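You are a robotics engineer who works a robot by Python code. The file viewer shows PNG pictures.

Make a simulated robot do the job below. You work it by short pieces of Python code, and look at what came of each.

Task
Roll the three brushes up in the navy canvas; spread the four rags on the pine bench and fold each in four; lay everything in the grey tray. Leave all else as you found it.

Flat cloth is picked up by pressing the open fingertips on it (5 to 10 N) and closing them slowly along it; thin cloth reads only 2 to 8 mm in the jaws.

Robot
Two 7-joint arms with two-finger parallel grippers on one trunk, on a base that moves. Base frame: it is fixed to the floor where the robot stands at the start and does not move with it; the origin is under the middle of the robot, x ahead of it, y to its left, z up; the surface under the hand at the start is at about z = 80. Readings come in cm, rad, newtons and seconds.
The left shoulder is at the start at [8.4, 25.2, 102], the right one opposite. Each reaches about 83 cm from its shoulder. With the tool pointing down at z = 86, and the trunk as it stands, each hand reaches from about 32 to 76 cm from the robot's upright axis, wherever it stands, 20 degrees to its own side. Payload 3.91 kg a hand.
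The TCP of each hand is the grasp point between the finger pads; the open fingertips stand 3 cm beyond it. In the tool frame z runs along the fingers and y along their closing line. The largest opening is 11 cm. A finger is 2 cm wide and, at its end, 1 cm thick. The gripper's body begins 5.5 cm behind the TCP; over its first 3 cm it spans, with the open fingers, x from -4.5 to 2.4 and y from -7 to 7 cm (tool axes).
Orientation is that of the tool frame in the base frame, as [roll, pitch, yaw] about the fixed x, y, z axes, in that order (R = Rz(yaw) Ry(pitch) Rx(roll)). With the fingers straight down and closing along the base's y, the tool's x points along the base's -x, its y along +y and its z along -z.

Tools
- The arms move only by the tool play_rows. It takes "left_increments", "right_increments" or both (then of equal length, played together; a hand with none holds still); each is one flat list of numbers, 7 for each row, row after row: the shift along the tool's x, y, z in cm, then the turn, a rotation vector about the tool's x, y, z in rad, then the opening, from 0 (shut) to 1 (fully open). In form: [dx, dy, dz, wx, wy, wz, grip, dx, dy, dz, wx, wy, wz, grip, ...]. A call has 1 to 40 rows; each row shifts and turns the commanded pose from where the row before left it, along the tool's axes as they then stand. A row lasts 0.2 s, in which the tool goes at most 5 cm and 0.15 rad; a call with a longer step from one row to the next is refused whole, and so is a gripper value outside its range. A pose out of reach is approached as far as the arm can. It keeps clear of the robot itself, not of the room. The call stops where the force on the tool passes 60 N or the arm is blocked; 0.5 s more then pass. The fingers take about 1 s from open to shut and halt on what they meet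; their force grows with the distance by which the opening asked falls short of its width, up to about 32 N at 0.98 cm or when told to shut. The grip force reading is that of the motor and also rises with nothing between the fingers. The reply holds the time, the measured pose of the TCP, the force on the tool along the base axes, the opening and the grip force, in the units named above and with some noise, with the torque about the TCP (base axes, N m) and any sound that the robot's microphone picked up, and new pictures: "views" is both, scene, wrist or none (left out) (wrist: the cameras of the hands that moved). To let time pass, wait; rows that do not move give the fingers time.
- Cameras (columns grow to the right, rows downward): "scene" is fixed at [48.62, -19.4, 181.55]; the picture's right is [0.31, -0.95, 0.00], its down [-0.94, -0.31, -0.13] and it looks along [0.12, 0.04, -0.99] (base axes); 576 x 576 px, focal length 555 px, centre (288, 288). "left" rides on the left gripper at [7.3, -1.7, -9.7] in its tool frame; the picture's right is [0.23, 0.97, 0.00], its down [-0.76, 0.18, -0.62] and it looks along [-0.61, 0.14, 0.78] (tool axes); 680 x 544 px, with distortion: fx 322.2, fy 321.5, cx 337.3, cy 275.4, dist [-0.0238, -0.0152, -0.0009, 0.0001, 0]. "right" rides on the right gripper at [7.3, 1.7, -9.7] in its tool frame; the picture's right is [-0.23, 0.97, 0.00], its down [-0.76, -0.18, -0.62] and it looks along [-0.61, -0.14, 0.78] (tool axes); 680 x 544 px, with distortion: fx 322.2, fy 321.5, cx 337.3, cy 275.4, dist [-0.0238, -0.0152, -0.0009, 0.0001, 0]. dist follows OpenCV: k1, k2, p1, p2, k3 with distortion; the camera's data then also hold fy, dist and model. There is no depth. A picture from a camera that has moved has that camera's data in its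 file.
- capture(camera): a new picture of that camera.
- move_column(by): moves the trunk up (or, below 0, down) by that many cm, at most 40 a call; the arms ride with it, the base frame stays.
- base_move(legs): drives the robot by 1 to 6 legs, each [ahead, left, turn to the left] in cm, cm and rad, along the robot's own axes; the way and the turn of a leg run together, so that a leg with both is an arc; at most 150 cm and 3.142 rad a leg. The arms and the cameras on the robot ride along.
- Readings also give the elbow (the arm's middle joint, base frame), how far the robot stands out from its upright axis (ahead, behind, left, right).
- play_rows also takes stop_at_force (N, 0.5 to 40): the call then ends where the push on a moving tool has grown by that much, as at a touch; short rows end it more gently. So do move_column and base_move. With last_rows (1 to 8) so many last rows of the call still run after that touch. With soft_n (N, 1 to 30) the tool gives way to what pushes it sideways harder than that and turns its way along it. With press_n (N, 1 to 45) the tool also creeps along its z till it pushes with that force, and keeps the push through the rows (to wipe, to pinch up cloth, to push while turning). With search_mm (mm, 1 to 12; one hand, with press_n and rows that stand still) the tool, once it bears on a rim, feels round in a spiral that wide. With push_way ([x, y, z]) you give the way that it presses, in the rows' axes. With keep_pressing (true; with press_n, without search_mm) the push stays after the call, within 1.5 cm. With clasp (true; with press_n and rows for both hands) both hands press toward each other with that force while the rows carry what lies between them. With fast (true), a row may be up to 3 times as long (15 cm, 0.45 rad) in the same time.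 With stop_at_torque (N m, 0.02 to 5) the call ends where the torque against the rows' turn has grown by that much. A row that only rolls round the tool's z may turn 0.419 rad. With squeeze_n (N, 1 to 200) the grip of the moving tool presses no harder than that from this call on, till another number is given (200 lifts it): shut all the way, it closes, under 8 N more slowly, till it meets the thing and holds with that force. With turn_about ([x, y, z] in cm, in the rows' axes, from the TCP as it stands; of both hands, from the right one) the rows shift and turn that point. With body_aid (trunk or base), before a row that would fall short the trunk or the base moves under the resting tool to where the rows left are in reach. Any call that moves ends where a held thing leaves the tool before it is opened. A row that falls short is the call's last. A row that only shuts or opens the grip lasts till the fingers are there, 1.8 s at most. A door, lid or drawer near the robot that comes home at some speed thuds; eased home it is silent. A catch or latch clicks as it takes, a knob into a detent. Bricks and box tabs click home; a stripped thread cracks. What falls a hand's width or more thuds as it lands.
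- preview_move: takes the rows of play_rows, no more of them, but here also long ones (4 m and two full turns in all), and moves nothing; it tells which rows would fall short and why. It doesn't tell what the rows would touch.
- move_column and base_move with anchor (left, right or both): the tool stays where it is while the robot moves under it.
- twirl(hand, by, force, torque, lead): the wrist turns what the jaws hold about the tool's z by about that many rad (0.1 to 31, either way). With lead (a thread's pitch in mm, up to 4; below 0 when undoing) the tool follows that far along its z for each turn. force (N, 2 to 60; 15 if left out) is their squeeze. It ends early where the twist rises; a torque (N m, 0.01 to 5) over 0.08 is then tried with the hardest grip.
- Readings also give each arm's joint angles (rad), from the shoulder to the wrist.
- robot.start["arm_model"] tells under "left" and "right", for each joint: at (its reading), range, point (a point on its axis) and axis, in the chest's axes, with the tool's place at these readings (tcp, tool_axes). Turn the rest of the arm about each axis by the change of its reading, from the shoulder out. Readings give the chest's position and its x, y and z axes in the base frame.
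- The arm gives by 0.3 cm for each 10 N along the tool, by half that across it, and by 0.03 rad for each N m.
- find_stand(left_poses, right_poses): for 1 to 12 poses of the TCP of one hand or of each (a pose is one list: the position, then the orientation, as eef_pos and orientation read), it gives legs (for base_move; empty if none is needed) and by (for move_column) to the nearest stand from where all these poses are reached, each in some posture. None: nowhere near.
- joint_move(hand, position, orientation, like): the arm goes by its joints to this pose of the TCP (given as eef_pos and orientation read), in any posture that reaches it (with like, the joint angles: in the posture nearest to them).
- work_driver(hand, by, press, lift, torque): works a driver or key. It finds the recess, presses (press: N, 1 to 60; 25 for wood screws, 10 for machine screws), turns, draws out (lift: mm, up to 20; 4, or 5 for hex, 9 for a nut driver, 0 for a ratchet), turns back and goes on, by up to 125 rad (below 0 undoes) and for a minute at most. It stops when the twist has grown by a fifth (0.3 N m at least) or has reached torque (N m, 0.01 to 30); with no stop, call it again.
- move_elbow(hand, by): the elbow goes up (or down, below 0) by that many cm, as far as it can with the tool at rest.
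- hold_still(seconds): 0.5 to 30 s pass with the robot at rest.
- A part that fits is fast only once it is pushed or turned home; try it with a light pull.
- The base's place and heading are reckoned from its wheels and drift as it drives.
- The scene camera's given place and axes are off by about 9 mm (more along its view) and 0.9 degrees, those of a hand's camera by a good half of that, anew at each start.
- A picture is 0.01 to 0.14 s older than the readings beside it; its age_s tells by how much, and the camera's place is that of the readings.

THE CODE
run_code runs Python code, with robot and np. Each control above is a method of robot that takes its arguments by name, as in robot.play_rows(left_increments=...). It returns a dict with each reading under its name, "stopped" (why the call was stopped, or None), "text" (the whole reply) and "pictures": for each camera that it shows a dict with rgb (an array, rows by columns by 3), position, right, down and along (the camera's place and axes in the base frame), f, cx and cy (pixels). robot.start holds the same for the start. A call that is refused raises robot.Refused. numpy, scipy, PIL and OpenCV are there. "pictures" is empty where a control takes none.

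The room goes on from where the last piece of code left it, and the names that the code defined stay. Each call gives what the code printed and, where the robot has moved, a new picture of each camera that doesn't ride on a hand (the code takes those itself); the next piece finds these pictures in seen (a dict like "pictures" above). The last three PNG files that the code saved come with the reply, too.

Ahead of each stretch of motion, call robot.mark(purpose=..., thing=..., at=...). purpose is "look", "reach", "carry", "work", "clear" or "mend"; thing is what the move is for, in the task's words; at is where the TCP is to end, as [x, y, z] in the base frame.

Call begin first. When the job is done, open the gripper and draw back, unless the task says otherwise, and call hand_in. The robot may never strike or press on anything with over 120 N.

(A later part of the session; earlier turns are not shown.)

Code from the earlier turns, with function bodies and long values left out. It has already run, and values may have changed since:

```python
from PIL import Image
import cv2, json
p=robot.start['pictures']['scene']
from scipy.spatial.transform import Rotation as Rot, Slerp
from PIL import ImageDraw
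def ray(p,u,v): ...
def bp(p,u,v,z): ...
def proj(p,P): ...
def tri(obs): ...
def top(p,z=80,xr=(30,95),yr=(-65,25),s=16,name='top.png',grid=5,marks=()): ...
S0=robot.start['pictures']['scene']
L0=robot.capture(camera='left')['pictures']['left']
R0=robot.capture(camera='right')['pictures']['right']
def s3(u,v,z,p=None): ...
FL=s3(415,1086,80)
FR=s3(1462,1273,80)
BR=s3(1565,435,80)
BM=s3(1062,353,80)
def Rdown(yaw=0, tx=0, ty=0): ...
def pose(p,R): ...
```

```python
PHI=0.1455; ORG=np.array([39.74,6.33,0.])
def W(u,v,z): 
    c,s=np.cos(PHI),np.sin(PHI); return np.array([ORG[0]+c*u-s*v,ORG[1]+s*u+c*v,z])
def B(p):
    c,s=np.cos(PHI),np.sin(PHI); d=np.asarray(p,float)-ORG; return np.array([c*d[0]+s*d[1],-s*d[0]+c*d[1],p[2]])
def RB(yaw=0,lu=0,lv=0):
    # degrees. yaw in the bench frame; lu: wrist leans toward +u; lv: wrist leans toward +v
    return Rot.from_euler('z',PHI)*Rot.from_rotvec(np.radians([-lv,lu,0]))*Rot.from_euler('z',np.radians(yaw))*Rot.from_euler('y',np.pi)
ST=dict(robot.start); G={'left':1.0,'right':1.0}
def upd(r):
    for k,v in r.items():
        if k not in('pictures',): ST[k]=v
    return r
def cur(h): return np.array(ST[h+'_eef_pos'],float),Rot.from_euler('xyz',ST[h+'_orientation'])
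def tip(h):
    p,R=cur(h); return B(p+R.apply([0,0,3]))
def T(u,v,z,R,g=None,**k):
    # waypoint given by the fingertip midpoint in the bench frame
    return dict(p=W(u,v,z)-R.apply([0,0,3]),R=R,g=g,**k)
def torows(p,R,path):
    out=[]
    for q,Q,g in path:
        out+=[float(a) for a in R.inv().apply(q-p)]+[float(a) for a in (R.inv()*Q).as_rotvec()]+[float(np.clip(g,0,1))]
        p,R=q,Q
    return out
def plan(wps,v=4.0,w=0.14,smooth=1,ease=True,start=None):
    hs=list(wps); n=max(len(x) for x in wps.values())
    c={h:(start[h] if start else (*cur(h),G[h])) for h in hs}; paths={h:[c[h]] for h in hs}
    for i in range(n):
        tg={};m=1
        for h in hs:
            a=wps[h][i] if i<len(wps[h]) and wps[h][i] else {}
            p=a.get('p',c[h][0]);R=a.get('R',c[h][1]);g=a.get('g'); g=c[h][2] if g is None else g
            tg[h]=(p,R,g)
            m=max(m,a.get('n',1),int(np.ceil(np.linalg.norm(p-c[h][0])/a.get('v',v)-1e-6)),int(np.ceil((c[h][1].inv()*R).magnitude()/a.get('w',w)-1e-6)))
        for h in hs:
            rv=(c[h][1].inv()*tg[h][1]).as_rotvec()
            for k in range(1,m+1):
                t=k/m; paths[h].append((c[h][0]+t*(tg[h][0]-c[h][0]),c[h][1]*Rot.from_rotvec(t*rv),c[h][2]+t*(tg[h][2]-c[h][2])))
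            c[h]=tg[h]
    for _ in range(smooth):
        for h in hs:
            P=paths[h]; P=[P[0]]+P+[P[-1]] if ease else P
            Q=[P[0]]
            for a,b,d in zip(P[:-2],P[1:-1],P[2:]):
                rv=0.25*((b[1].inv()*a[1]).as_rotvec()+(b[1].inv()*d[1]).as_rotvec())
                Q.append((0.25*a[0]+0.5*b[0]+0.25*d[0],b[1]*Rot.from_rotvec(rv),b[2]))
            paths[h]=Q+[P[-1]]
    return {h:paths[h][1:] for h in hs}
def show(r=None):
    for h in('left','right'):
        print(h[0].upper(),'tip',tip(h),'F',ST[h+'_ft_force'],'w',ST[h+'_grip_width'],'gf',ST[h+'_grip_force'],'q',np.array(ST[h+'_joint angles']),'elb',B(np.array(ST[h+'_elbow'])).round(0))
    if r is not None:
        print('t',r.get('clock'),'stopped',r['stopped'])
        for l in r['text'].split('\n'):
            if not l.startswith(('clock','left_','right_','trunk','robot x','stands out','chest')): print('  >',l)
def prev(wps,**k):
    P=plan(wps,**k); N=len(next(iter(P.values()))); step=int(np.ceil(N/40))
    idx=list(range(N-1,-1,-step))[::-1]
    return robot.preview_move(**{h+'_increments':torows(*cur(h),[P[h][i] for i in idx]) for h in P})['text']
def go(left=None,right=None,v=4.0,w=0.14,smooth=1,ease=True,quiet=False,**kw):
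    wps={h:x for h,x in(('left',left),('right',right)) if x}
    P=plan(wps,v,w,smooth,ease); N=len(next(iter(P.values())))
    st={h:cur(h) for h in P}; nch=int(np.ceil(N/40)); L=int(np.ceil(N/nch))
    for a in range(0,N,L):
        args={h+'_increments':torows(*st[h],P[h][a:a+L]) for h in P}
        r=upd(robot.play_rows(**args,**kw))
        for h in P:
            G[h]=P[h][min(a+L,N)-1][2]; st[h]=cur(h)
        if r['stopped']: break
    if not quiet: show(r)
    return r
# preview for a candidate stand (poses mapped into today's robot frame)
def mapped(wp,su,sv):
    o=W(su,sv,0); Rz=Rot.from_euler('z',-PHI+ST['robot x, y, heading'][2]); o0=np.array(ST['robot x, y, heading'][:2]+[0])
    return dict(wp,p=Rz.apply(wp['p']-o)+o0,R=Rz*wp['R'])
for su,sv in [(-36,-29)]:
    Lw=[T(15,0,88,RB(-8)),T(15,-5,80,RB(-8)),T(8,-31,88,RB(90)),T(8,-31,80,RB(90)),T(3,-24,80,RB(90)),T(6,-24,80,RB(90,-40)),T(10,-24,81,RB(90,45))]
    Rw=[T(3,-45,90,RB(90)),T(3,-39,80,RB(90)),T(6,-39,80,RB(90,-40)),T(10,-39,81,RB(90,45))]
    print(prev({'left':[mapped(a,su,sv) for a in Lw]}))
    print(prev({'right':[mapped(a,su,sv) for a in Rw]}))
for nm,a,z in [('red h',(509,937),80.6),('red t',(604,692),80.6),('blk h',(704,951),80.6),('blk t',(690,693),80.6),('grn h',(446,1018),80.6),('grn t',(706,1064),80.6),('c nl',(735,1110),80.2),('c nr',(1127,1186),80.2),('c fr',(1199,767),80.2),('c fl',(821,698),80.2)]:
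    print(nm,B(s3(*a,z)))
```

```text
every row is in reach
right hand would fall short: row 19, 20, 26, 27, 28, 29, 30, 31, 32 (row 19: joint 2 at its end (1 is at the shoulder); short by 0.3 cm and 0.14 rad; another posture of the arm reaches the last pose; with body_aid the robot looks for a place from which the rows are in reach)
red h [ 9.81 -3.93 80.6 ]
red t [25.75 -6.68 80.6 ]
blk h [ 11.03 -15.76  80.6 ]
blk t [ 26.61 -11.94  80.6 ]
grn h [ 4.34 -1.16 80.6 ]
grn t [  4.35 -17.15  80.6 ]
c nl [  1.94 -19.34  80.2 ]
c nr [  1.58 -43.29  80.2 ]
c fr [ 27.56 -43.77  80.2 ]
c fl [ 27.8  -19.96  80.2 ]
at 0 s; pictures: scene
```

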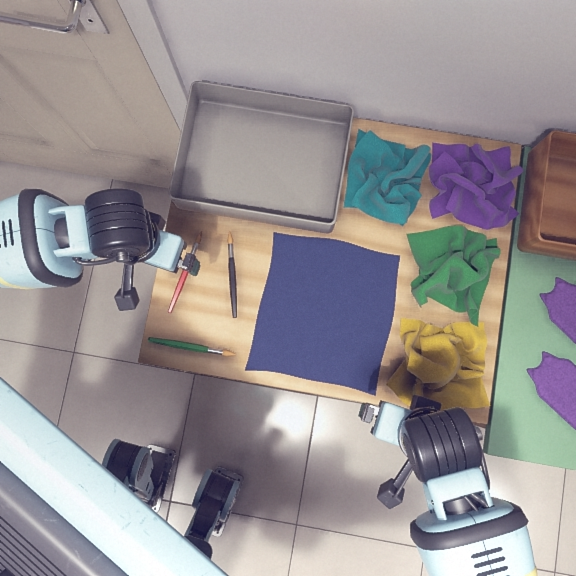

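```python
from scipy.optimize import least_squares
AM=robot.start['arm_model']
def chest():
    return np.array(ST['chest position'],float),np.array(ST['chest axes'],float).T
def fk(h,q,ch=None):
    m=AM[h]; cp,cR=ch or chest()
    Rm=np.eye(3); t=np.zeros(3); pts=[]
    for i in range(7):
        a=np.array(m['axis'][i]);a=a/np.linalg.norm(a); p=np.array(m['point'][i])
        pts.append(Rm@p+t)
        Ri=cv2.Rodrigues(a*(q[i]-m['at'][i]))[0]
        t=Rm@(p-Ri@p)+t; Rm=Rm@Ri
    P=Rm@np.array(m['tcp'])+t; Rt=Rm@np.array(m['tool_axes']).T
    return cp+cR@P, cR@Rt, np.array([cp+cR@x for x in pts])
for h in('left','right'):
    p,R,pts=fk(h,ST[h+'_joint angles']); print(p,R.round(2).tolist());print(pts)
def ik(h,p,R,q0,ch=None,wq=0.05,qref=None):
    rg=np.array(AM[h]['range']); Rm=R.as_matrix(); qref=np.array(q0 if qref is None else qref)
    def f(q):
        P,Rt,_=fk(h,q,ch); return np.r_[P-p,20*cv2.Rodrigues(Rm.T@Rt)[0].ravel(),wq*(q-qref)]
    s=least_squares(f,np.clip(q0,rg[:,0]+.06,rg[:,1]-.06),bounds=(rg[:,0]+.05,rg[:,1]-.05))
    return s.x,np.linalg.norm(s.fun[:6])
def chest_at(su,sv):
    cp,cR=np.array(robot.start['chest position'])-np.array([0.24,-0.22,0]),np.array(robot.start['chest axes']).T
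    Rz=Rot.from_euler('z',PHI).as_matrix(); return W(su,sv,0)+Rz@cp,Rz@cR
ch=chest_at(-36,-30)
rng=np.random.default_rng(0)
for h,wp in [('right',T(6,-39,80,RB(90))),('left',T(6,-24,80,RB(90)))]:
    print(h); rg=np.array(AM[h]['range']); out=[]
    for i in range(30):
        q,e=ik(h,wp['p'],wp['R'],rng.uniform(rg[:,0],rg[:,1]),ch)
        if e<0.2: out.append(np.r_[q,B(fk(h,q,ch)[2][3])])
    for o in sorted(out,key=lambda o:o[-1]): print(o)
```

```text
[57.19  5.98 96.64] [[-1.0, -0.0, -0.0], [-0.0, 1.0, -0.0], [0.0, -0.0, -1.0]]
[[  8.38  18.22 101.97]
 [  8.38  25.22 101.97]
 [ 17.64  27.89 104.57]
 [ 40.03  31.24 110.84]
 [ 47.23  24.18 112.86]
 [ 57.2    6.04 115.65]
 [ 57.2    6.03 110.15]]
[ 44.7  -37.21  98.64] [[-1.0, 0.0, -0.01], [0.0, 1.0, 0.0], [0.01, 0.0, -1.0]]
[[  8.38 -18.18 101.97]
 [  8.38 -25.18 101.97]
 [ 10.37 -33.55 107.03]
 [ 17.89 -52.25 119.1 ]
 [ 27.57 -48.84 119.66]
 [ 44.81 -37.23 117.64]
 [ 44.78 -37.23 112.14]]
right
[  1.77   0.46  -1.13   2.09   1.36  -1.96  -0.07   1.13 -67.42  90.99]
[  1.77   0.46  -1.13   2.09   1.36  -1.96  -0.07   1.13 -67.42  90.99]
[  1.77   0.46  -1.13   2.09   1.36  -1.96  -0.07   1.13 -67.42  90.99]
[  2.92   0.23  -2.39   2.09  -1.04   0.79   2.89  -2.13 -60.55 122.54]
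[  2.92   0.23  -2.39   2.09  -1.04   0.79   2.89  -2.13 -60.55 122.54]
left
[ 1.79  0.36 -1.16  2.03 -1.8   1.96 -0.03  2.35  4.62 91.05]
[  2.14   0.44  -1.53   2.03  -1.59   1.61   0.02   3.56   6.75 100.88]
[  2.22   0.44  -1.61   2.03  -1.55   1.53   0.02   3.56   6.75 103.13]
[  2.47   0.39  -1.88   2.03  -1.41   1.28  -0.01   2.88   5.58 110.25]
[  2.54   0.37  -1.96   2.03  -1.36   1.21  -0.02   2.47   4.87 112.34]
[  2.87   0.17  -2.31   2.03   2.1   -0.83   2.95  -1.01  -1.17 121.57]
[  2.87   0.17  -2.31   2.03   2.1   -0.83   2.95  -1.02  -1.18 121.58]
[  2.87   0.17  -2.31   2.03   2.1   -0.83   2.95  -1.02  -1.18 121.58]
[  2.92   0.12  -2.37   2.03   2.18  -0.77   2.9   -1.86  -2.65 122.87]
at 0 s; pictures: none, as the robot has not moved
```

```python
PICS=[]
def cap(c,save=True,scale=2):
    p=robot.capture(camera=c)['pictures'][c]; p=dict(p); p['cam']=c; p['st']={k:v for k,v in ST.items() if k!='text'}; PICS.append(p)
    if save:
        h,w=p['rgb'].shape[:2]; Image.fromarray(p['rgb']).resize((w*scale,h*scale),Image.LANCZOS).save(c+'.png')
    return p
def topB(p,z=80.2,ur=(-3,55),vr=(-68,4),s=20,name='top.png',grid=5,marks=(),gain=1.0):
    us=ur[1]-(np.arange(int((ur[1]-ur[0])*s))+.5)/s; vs=vr[1]-(np.arange(int((vr[1]-vr[0])*s))+.5)/s
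    U,V=np.meshgrid(us,vs,indexing='ij'); c,sn=np.cos(PHI),np.sin(PHI)
    uv=proj(p,np.stack([ORG[0]+c*U-sn*V,ORG[1]+sn*U+c*V,np.full_like(U,z)],-1)).astype('float32')
    im=cv2.remap(p['rgb'],uv[...,0],uv[...,1],cv2.INTER_CUBIC)
    I=Image.fromarray(np.clip(im*gain,0,255).astype('uint8')); d=ImageDraw.Draw(I,'RGBA')
    if grid:
        for x in range(int(np.ceil(ur[0]/grid))*grid,int(ur[1])+1,grid):
            d.line([(0,(ur[1]-x)*s),(I.size[0],(ur[1]-x)*s)],fill=(255,255,255,60)); d.text((2,(ur[1]-x)*s),str(x),fill=(255,0,0,255),font_size=16)
        for y in range(int(np.ceil(vr[0]/grid))*grid,int(vr[1])+1,grid):
            d.line([((vr[1]-y)*s,0),((vr[1]-y)*s,I.size[1])],fill=(255,255,255,60)); d.text(((vr[1]-y)*s,2),str(y),fill=(255,0,0,255),font_size=16)
    for m in marks:
        u,v=(vr[1]-m[1])*s,(ur[1]-m[0])*s; d.ellipse([u-5,v-5,u+5,v+5],outline=(255,0,0,255),width=2)
    if name: I.save(name)
    return im
def mark(purpose,thing,wp): robot.mark(purpose=purpose,thing=thing,at=[float(a) for a in (wp['p'] if isinstance(wp,dict) else wp)])
Rr=RB(-9.8)
mark('reach','red brush',T(17.3,-5.0,80.2,Rr))
r=go(left=[T(17.3,-5.0,87,Rr,0.4),T(17.3,-5.0,82.5,Rr,0.4,v=2.5)])
p=cap('left'); topB(p,80.6,(5,35),(-20,5),30,marks=[tip('left')])
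```

```text
Traceback (most recent call last):
  File "code6", line 26, in <module>
    r=go(left=[T(17.3,-5.0,87,Rr,0.4),T(17.3,-5.0,82.5,Rr,0.4,v=2.5)])
                                      ~^^^^^^^^^^^^^^^^^^^^^^^^^^^^^
TypeError: T() got multiple values for argument 'v'
at 0 s; pictures: none, as the robot has not moved
```

```python
def T(u,v,z,R,g=None,s=None,**k):
    d=dict(p=W(u,v,z)-R.apply([0,0,3]),R=R,g=g,**k)
    if s: d['v']=s
    return d
r=go(left=[T(17.3,-5.0,87,Rr,0.4),T(17.3,-5.0,82.5,Rr,0.4,s=2.5)])
p=cap('left'); topB(p,80.6,(5,35),(-20,5),30,marks=[tip('left')]);
```

```text
L tip [17.3  -5.07 82.51] F [-0.2, -0.2, 0.1] w 4.41 gf 0.1 q [ 2.28  0.24 -1.64  1.35 -1.46  1.54 -2.05] elb [  5.  23. 105.]
R tip [ -1.41 -43.87  95.66] F [0.1, 0.0, 0.1] w 11.0 gf 0.0 q [ 0.23  2.15  0.54  1.93  2.11 -1.48  0.59] elb [-30. -55. 119.]
t 1.7 stopped None
  > left joints allow a turn about the tool's z of: [0.873, -5.061]
at 2 s; pictures: scene, left.png, top.png
```

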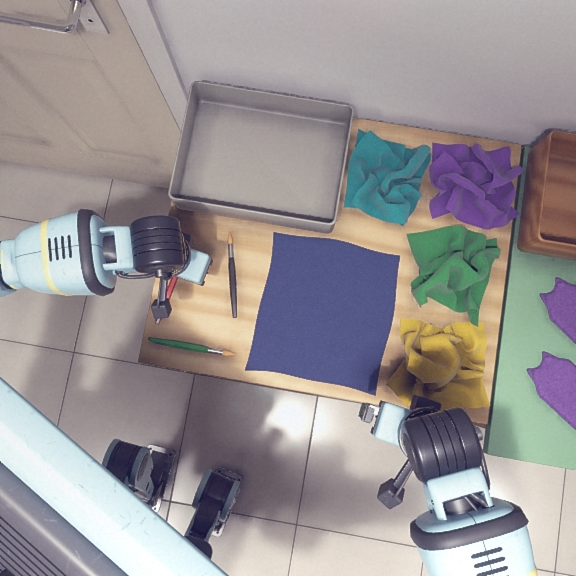

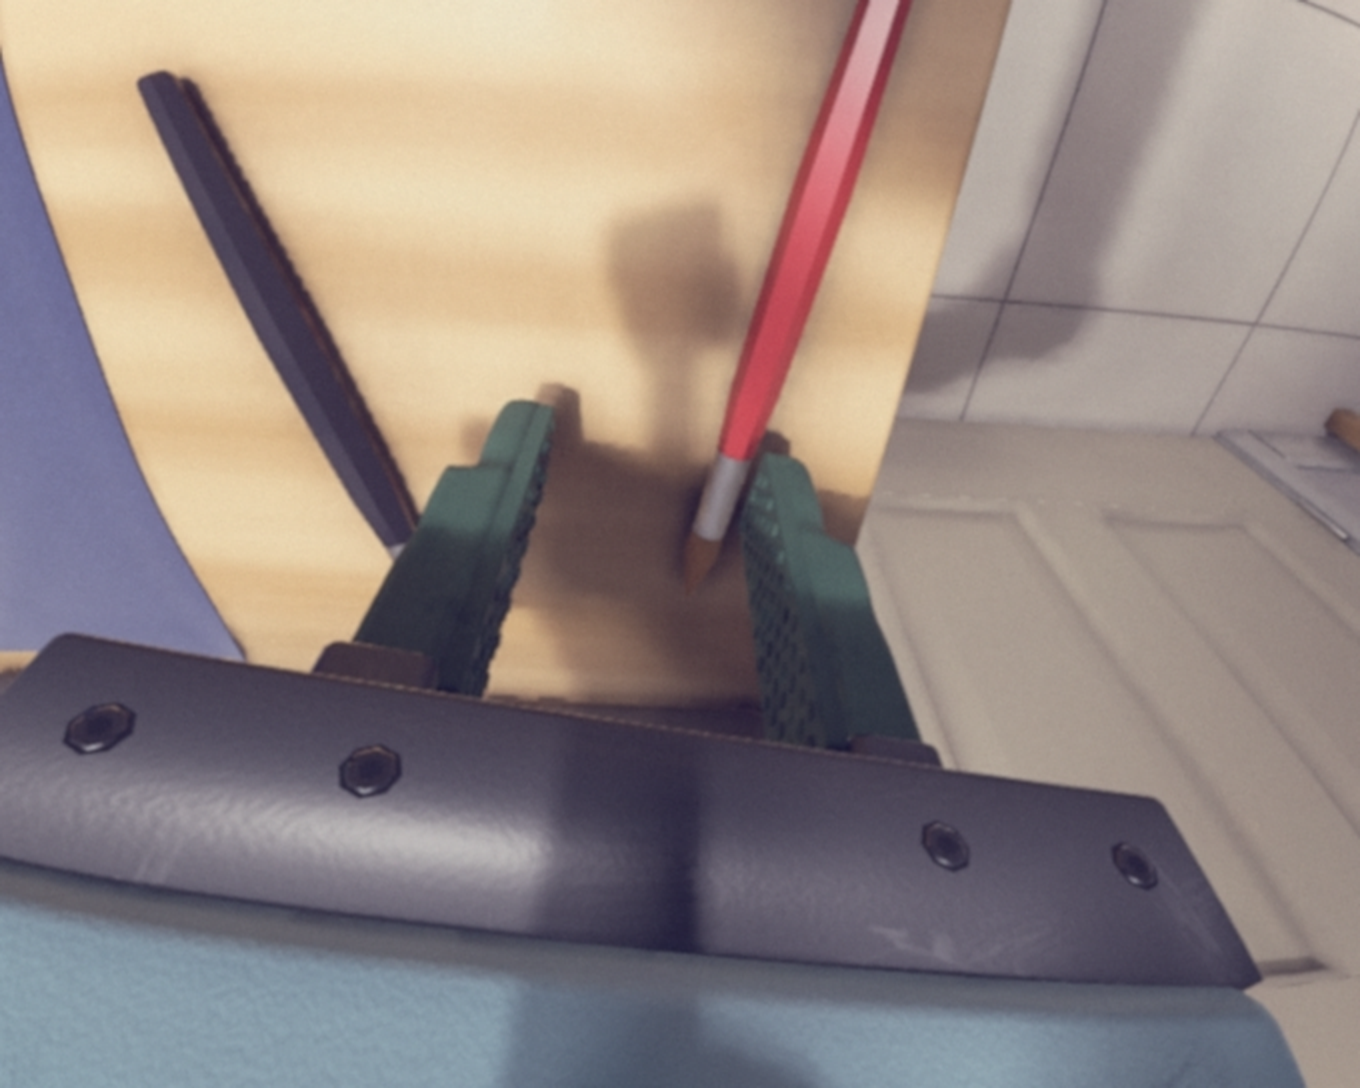

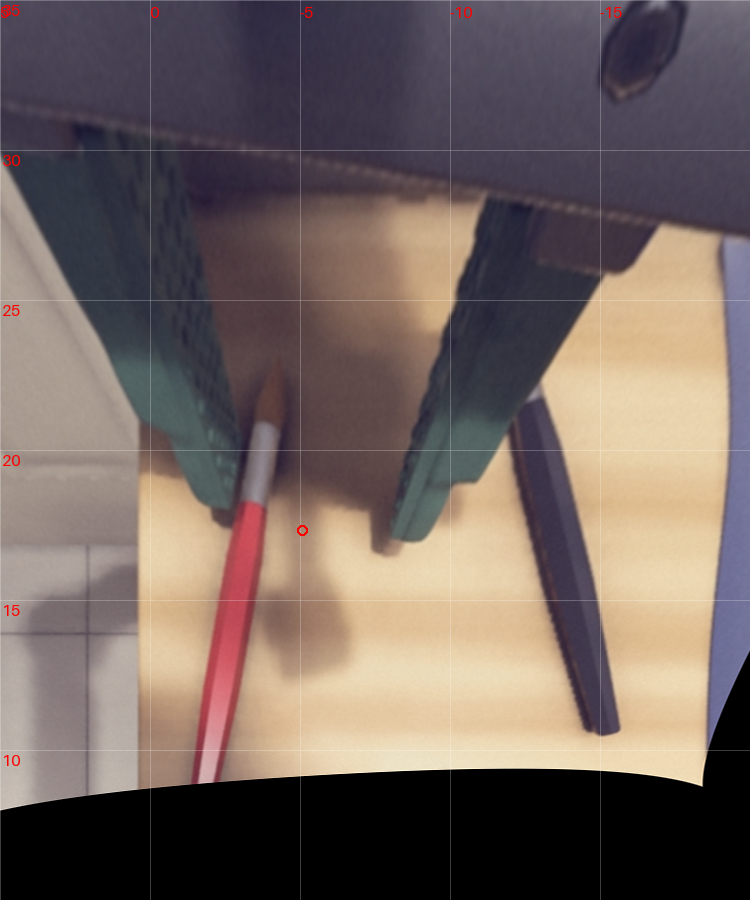

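```python
p1=PICS[-1]; p2=cap('left',False); s2=cap('scene',False)
a=topB(p1,80.6,(3,30),(-18,3),25,name=None); b=topB(p2,80.6,(3,30),(-18,3),25,name=None)
c=topB(S0,80.6,(3,30),(-18,3),25,name=None); d=topB(s2,80.6,(3,30),(-18,3),25,name=None); e=topB(L0,80.6,(3,30),(-18,3),25,name=None)
Image.fromarray(np.vstack([np.hstack([e,a,b]),np.hstack([c,d,d*0])])).save('cmp.png')
print(robot.capture(camera='scene')['text'])
```

```text
taken
at 2 s; pictures: cmp.png
```

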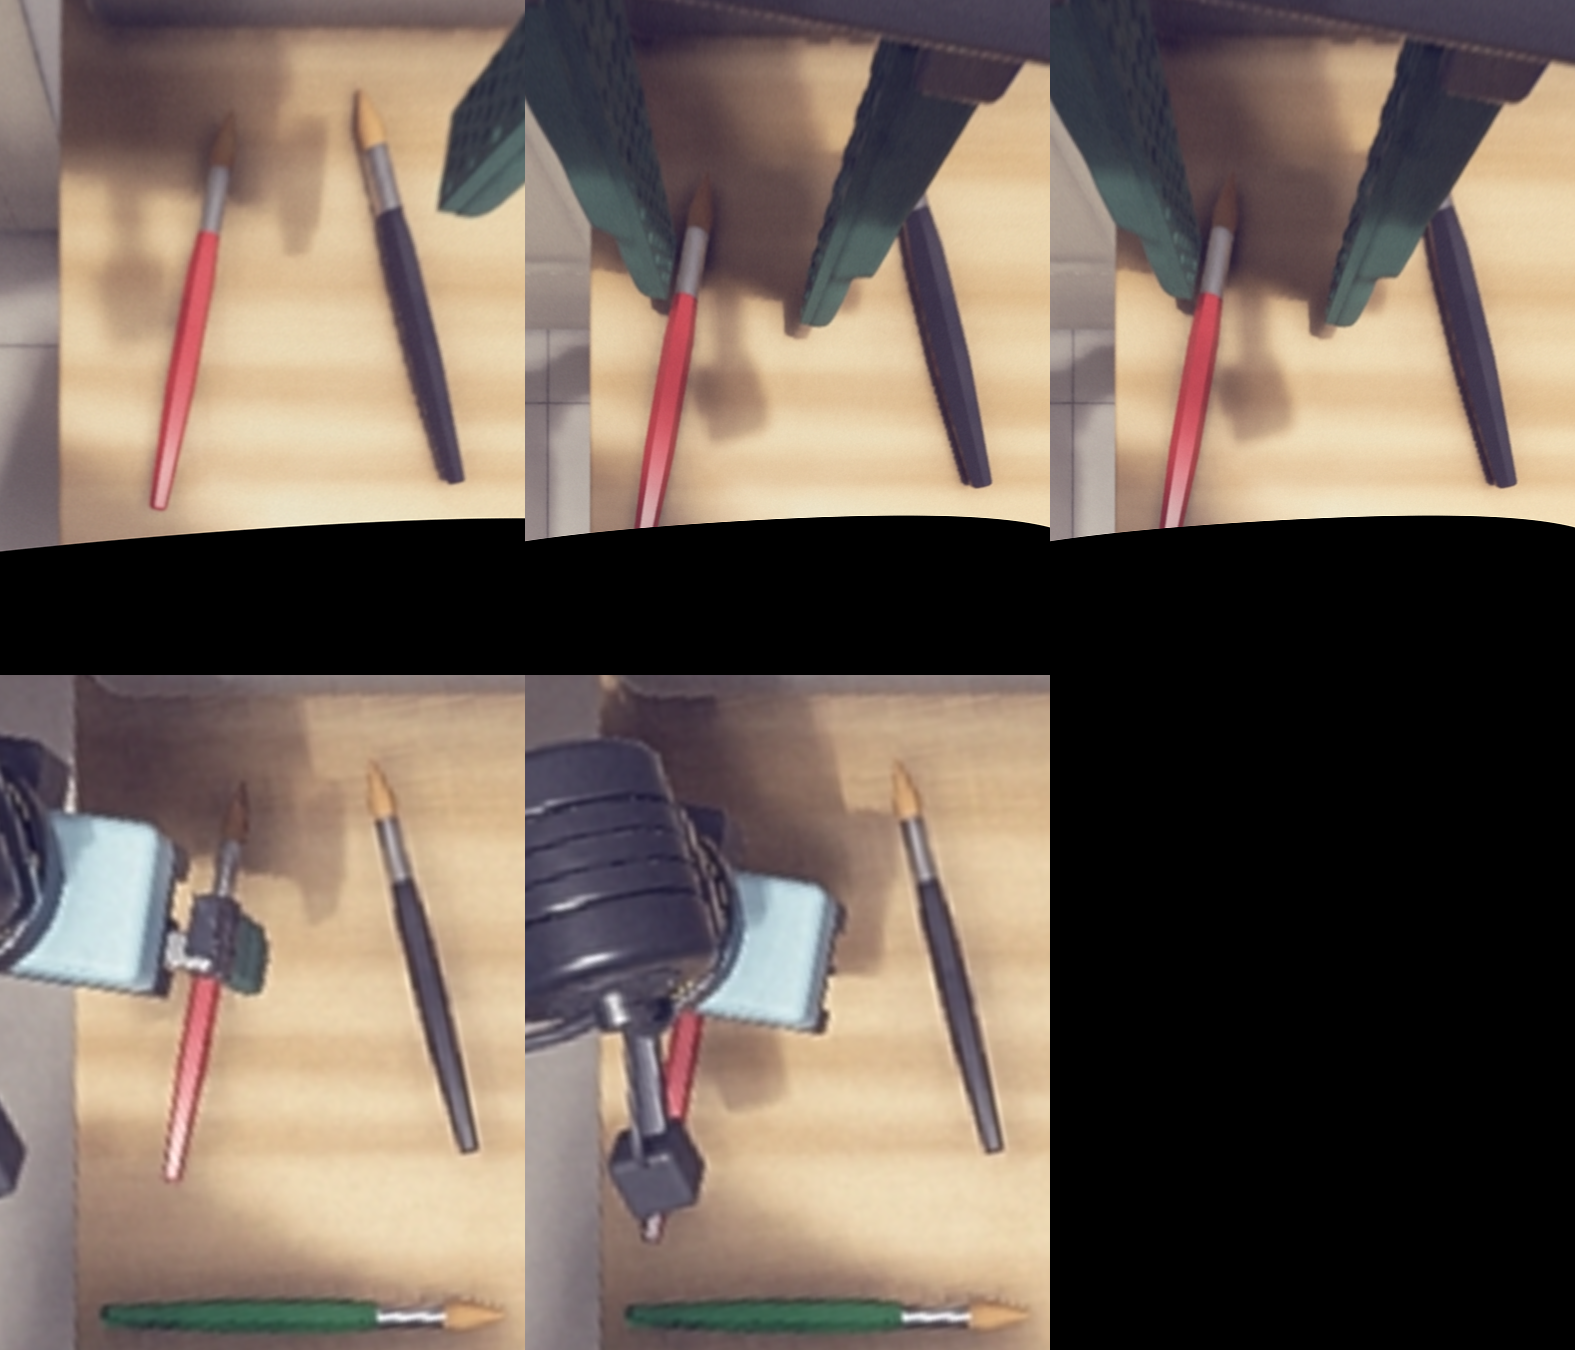

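```python
mark('reach','red brush',T(15.0,-2.95,80.2,Rr))
r=go(left=[T(15.0,-2.95,81.7,Rr,0.36),T(15.0,-2.95,79.2,Rr,0.36,s=0.4)],smooth=0,stop_at_force=4)
p=cap('left')
```

```text
L tip [14.99 -2.96 79.63] F [0.3, 0.4, 0.6] w 4.0 gf 0.1 q [ 2.25  0.32 -1.68  1.52 -1.49  1.48 -1.98] elb [  5.  26. 104.]
R tip [ -1.41 -43.86  95.66] F [0.0, -0.3, 0.0] w 11.0 gf 0.0 q [ 0.23  2.15  0.54  1.93  2.11 -1.48  0.59] elb [-30. -55. 119.]
t 5.0 stopped stopped in row 8 (left hand): the force on the tool changed by as much as was asked; the commanded pose now lies on the row's line, as far along as the tool got
  > left joints allow a turn about the tool's z of: [0.873, -5.236]
  > stopped in row 8 (left hand): the force on the tool changed by as much as was asked; the commanded pose now lies on the row's line, as far along as the tool got
at 5 s; pictures: scene, left.png
```

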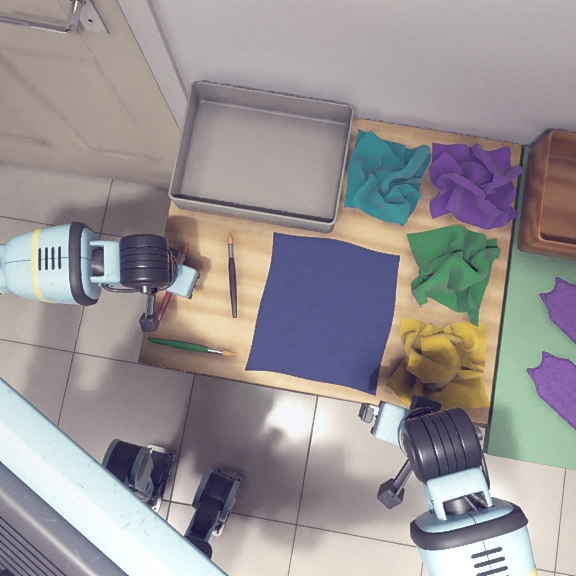

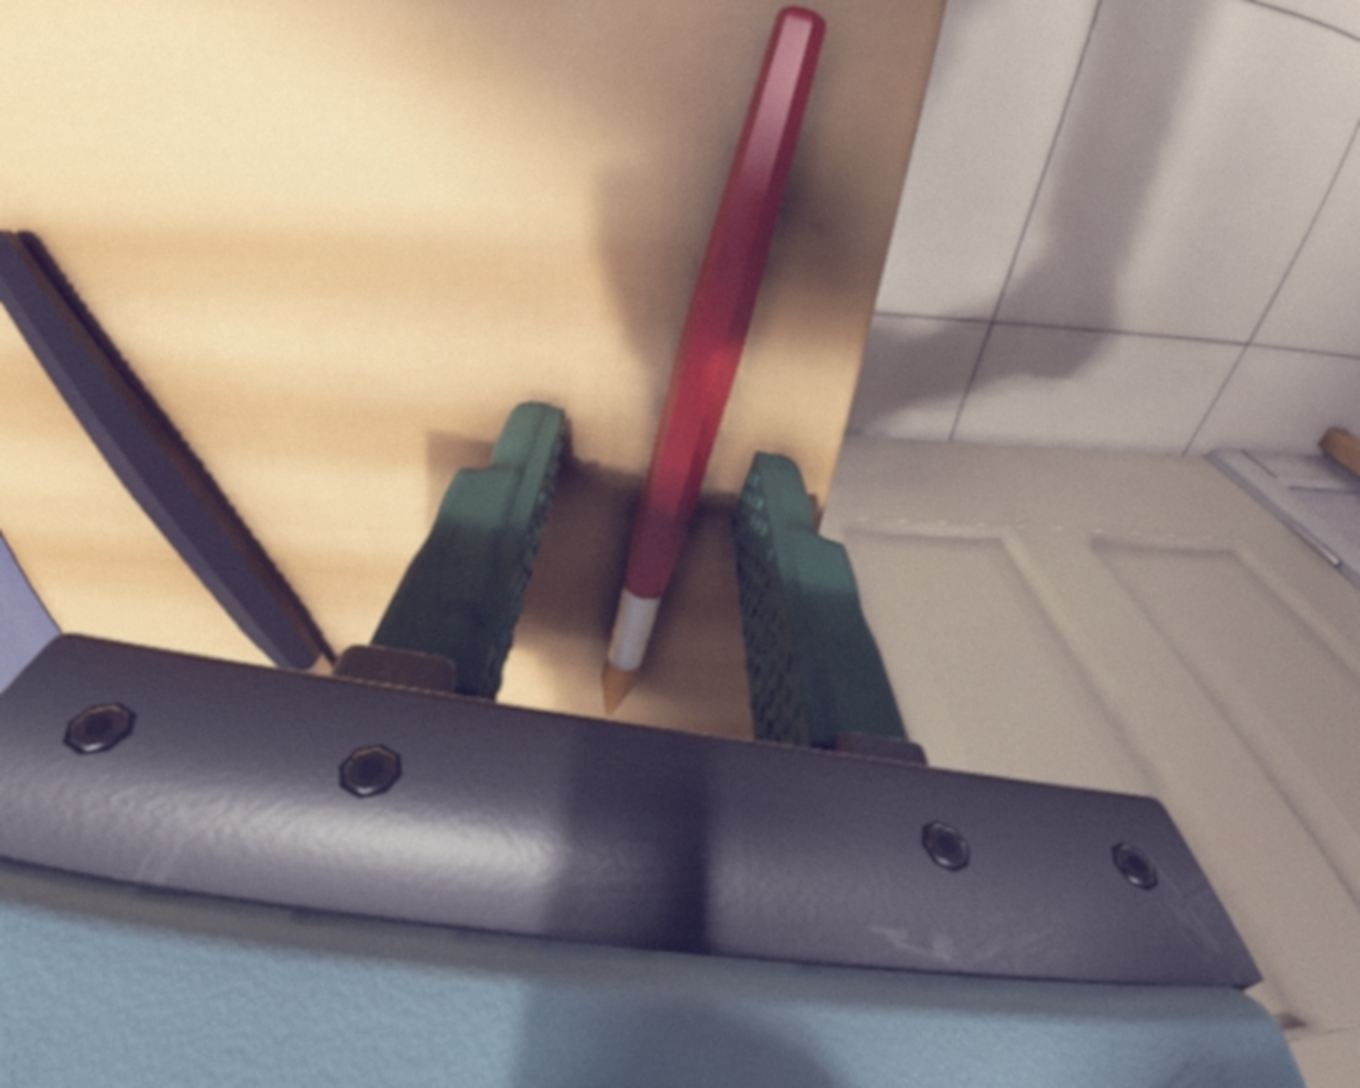

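```python
def grip(h,g,n=1,**kw):
    hs=[h] if isinstance(h,str) else h
    r=upd(robot.play_rows(**{x+'_increments':[0,0,0,0,0,0,float(g)]*n for x in hs},**kw))
    for x in hs: G[x]=g
    return r
def drive(su,sv,head=None,**kw):
    head=PHI if head is None else head
    x,y,th=ST['robot x, y, heading']; o=W(su,sv,0); dth=head-th
    d=Rot.from_euler('z',-(th+dth/2)).apply([o[0]-x,o[1]-y,0])/np.sinc(dth/2/np.pi)
    r=upd(robot.base_move(legs=[[float(d[0]),float(d[1]),float(dth)]],**kw)); show(r)
    x,y,th=ST['robot x, y, heading']; print('stand',B([x,y,0]),th); return r
go(left=[T(15.0,-2.95,79.75,Rr,0.2)],smooth=0,quiet=True)
show(grip('left',0.0))
mark('carry','red brush',T(7,-31,80.2,RB(90)))
go(left=[T(15.0,-2.95,88,Rr)])
if ST['left_grip_width']>0.6:
    drive(-36,-30)
    p=cap('left'); p=cap('right')
```

```text
L tip [15.01 -2.93 79.74] F [-0.1, 0.1, 0.4] w 1.07 gf 32.3 q [ 2.25  0.32 -1.69  1.52 -1.5   1.49 -1.97] elb [  5.  26. 104.]
R tip [ -1.41 -43.86  95.66] F [0.1, 0.0, 0.0] w 11.0 gf 0.0 q [ 0.23  2.15  0.54  1.93  2.11 -1.48  0.59] elb [-30. -55. 119.]
t 6.2 stopped None
  > left joints allow a turn about the tool's z of: [0.873, -5.236]
L tip [15.06 -2.88 88.02] F [0.0, 0.2, -0.2] w 1.07 gf 32.0 q [ 2.36  0.32 -1.59  1.49 -1.4   1.62 -2.  ] elb [  5.  26. 108.]
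R tip [ -1.4  -43.86  95.65] F [0.1, -0.1, -0.1] w 11.0 gf 0.0 q [ 0.23  2.15  0.54  1.93  2.11 -1.48  0.59] elb [-30. -55. 119.]
t 7.6 stopped None
  > left joints allow a turn about the tool's z of: [0.873, -5.411]
L tip [ 18.57 -24.14  88.  ] F [-0.2, 0.0, 0.1] w 1.07 gf 31.7 q [ 2.36  0.32 -1.59  1.49 -1.4   1.62 -2.  ] elb [  4.   3. 108.]
R tip [  8.34 -67.07  95.65] F [0.2, -0.1, 0.2] w 11.0 gf 0.1 q [ 0.23  2.15  0.54  1.93  2.11 -1.48  0.59] elb [-18. -82. 119.]
t 11.0 stopped None
stand [-36.63 -29.48   0.  ] 0.149
at 11 s; pictures: scene, left.png, right.png
```

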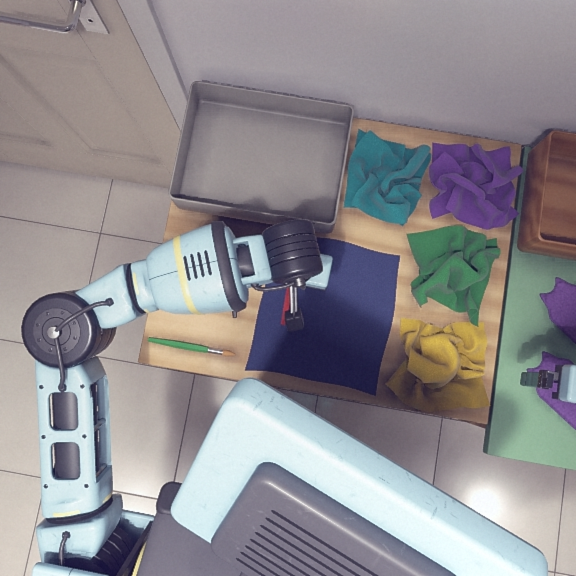

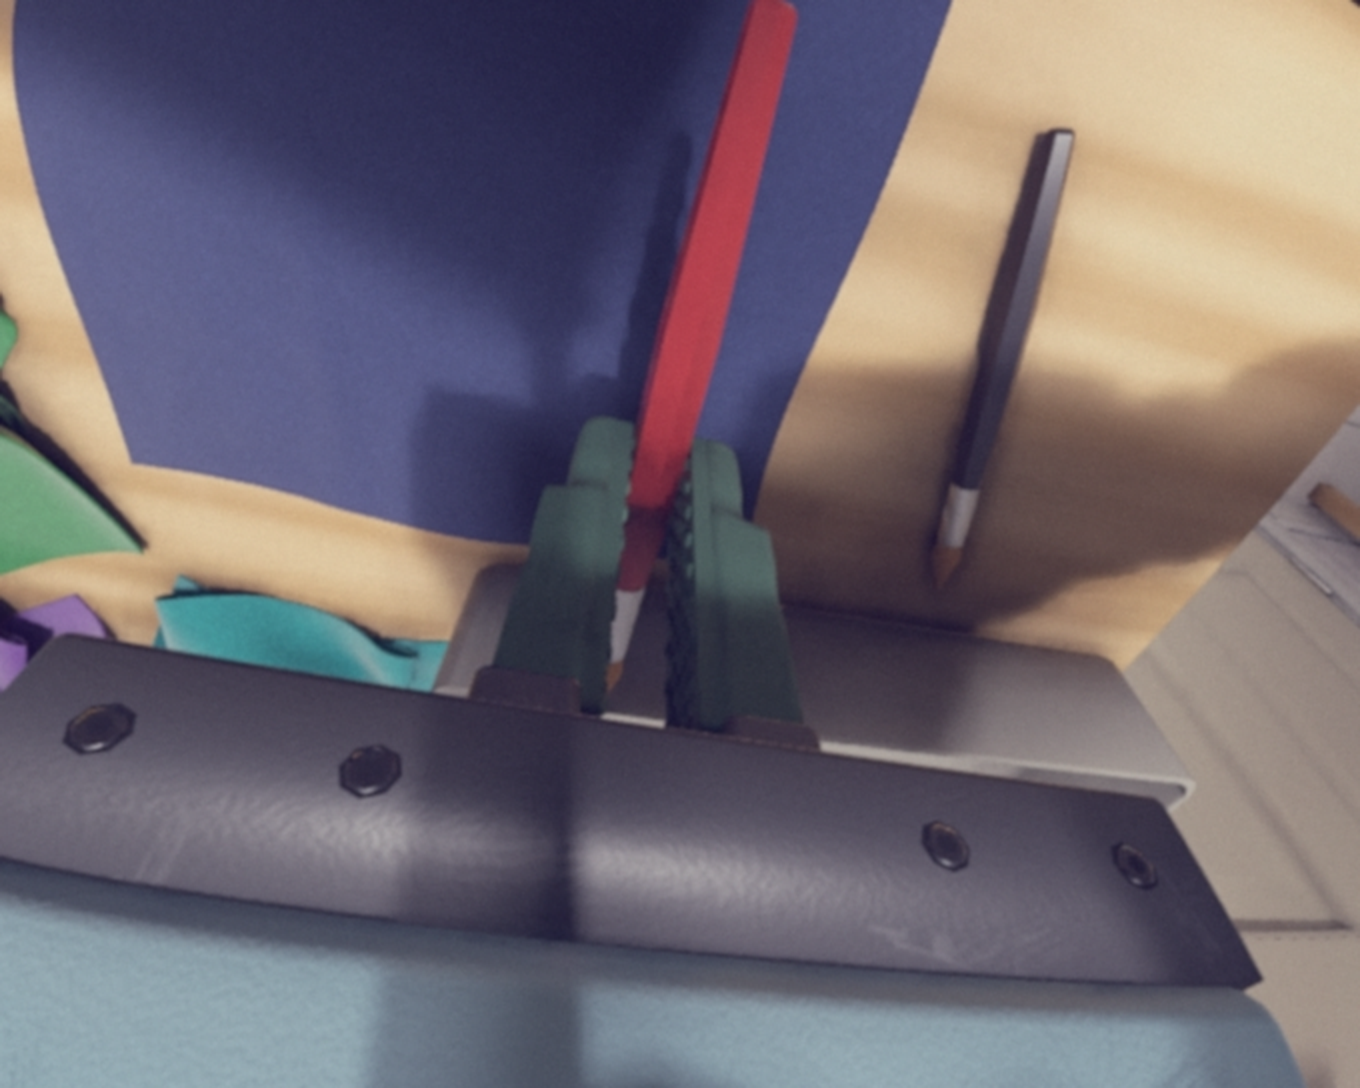

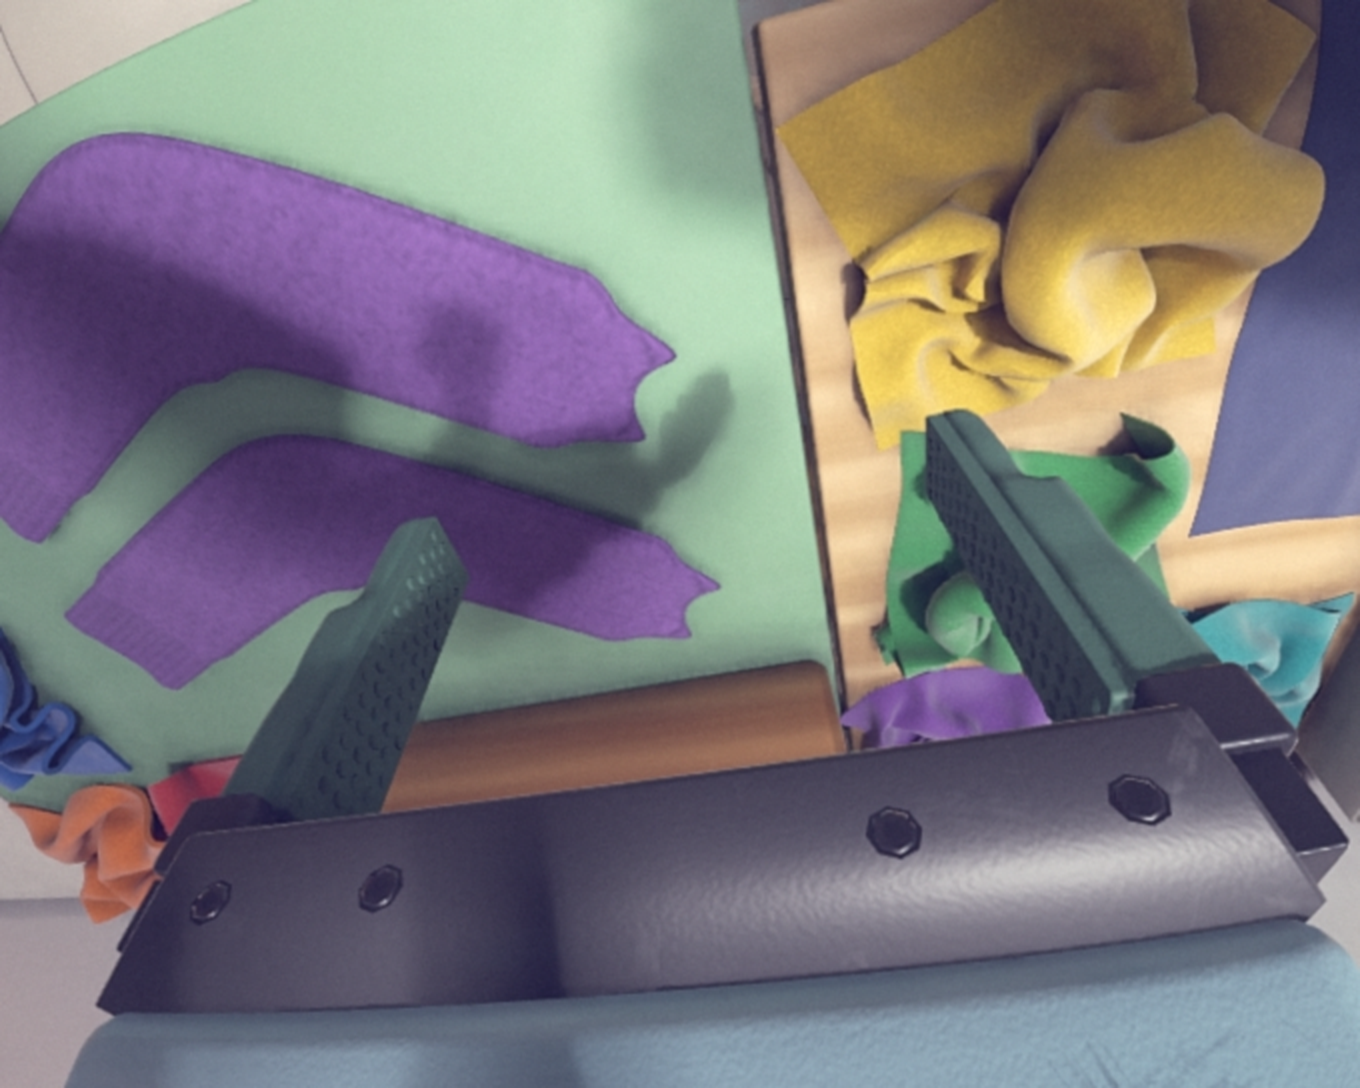

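```python
def fingers_overlay(p,name,crop=(200,150,480,330),sc=5):
    h=p['cam']; st=p['st']; P=np.array(st[h+'_eef_pos']); R=Rot.from_euler('xyz',st[h+'_orientation']); w=st[h+'_grip_width']
    I=Image.fromarray(p['rgb']).crop(crop).resize(((crop[2]-crop[0])*sc,(crop[3]-crop[1])*sc),Image.BICUBIC); d=ImageDraw.Draw(I)
    for sgn in(-1,1):
        pts=[(1,sgn*w/2,-2),(1,sgn*w/2,3),(-1,sgn*w/2,3),(-1,sgn*w/2,-2),(-1,sgn*w/2,3),(-1,sgn*(w/2+1),3),(1,sgn*(w/2+1),3),(1,sgn*w/2,3)]
        uv=(proj(p,P+R.apply(pts))+.5-np.array(crop[:2]))*sc
        d.line([tuple(a) for a in uv],fill=(255,255,0),width=1)
    I.save(name)
PL,PR=PICS[-2],PICS[-1]
fingers_overlay(PICS[-3],'fl.png'); fingers_overlay(PR,'fr.png',crop=(150,170,540,340),sc=4)
def cmp(pairs,z=79.8):
    for nm,p,a,b in pairs:
        x=B(bp(S0,b[0]/3-.33,b[1]/3-.33,z)); y=B(bp(p,a[0]/2-.25,a[1]/2-.25,z)); print(nm,x,y,y-x)
cmp([('L fr',PL,(132,463),(1199,767)),('L blk h',PL,(1063,130),(704,951)),('L blk t',PL,(940,591),(690,693)),('L green c',PL,(147,549),(1222,702)),
('R fr',PR,(1190,537),(1199,767)),('R yel c',PR,(778,131),(1467,1218)),('R yel c2',PR,(1316,37),(1162,1152)),('R yel c3',PR,(1214,354),(1201,955)),('R bench',PR,(759,26),(1462,1273)),
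('R0 nr',R0,(745,336),(1127,1186)),('R0 nl',R0,(1327,134),(735,1110)),('R0 fr',R0,(857,693),(1199,767)),('R0 fl',R0,(1243,600),(821,698))])
```

```text
L fr [ 27.65 -43.83  79.8 ] [ 27.62 -43.47  79.8 ] [-0.03  0.37  0.  ]
L blk h [ 11.07 -15.68  79.8 ] [ 10.73 -14.79  79.8 ] [-0.34  0.89  0.  ]
L blk t [ 26.79 -11.82  79.8 ] [ 27.35 -10.47  79.8 ] [0.56 1.36 0.  ]
L green c [ 31.97 -44.64  79.8 ] [ 32.06 -44.15  79.8 ] [ 0.09  0.49 -0.  ]
R fr [ 27.65 -43.83  79.8 ] [ 28.83 -41.81  79.8 ] [1.18 2.02 0.  ]
R yel c [  3.24 -63.73  79.8 ] [  4.36 -62.17  79.8 ] [1.12 1.56 0.  ]
R yel c2 [  3.93 -45.12  79.8 ] [  4.83 -41.75  79.8 ] [0.9  3.38 0.  ]
R yel c3 [ 16.1  -45.68  79.8 ] [ 17.45 -43.38  79.8 ] [1.35 2.31 0.  ]
R bench [ -0.02 -63.85  79.8 ] [  1.03 -62.36  79.8 ] [1.05 1.49 0.  ]
R0 nr [  1.57 -43.36  79.8 ] [  2.44 -42.01  79.8 ] [0.87 1.34 0.  ]
R0 nl [  1.93 -19.31  79.8 ] [  2.67 -17.67  79.8 ] [0.74 1.64 0.  ]
R0 fr [ 27.65 -43.83  79.8 ] [ 28.91 -42.42  79.8 ] [1.27 1.42 0.  ]
R0 fl [ 27.89 -19.94  79.8 ] [ 29.4  -18.05  79.8 ] [1.51 1.88 0.  ]
at 11 s; pictures: fl.png, fr.png
```

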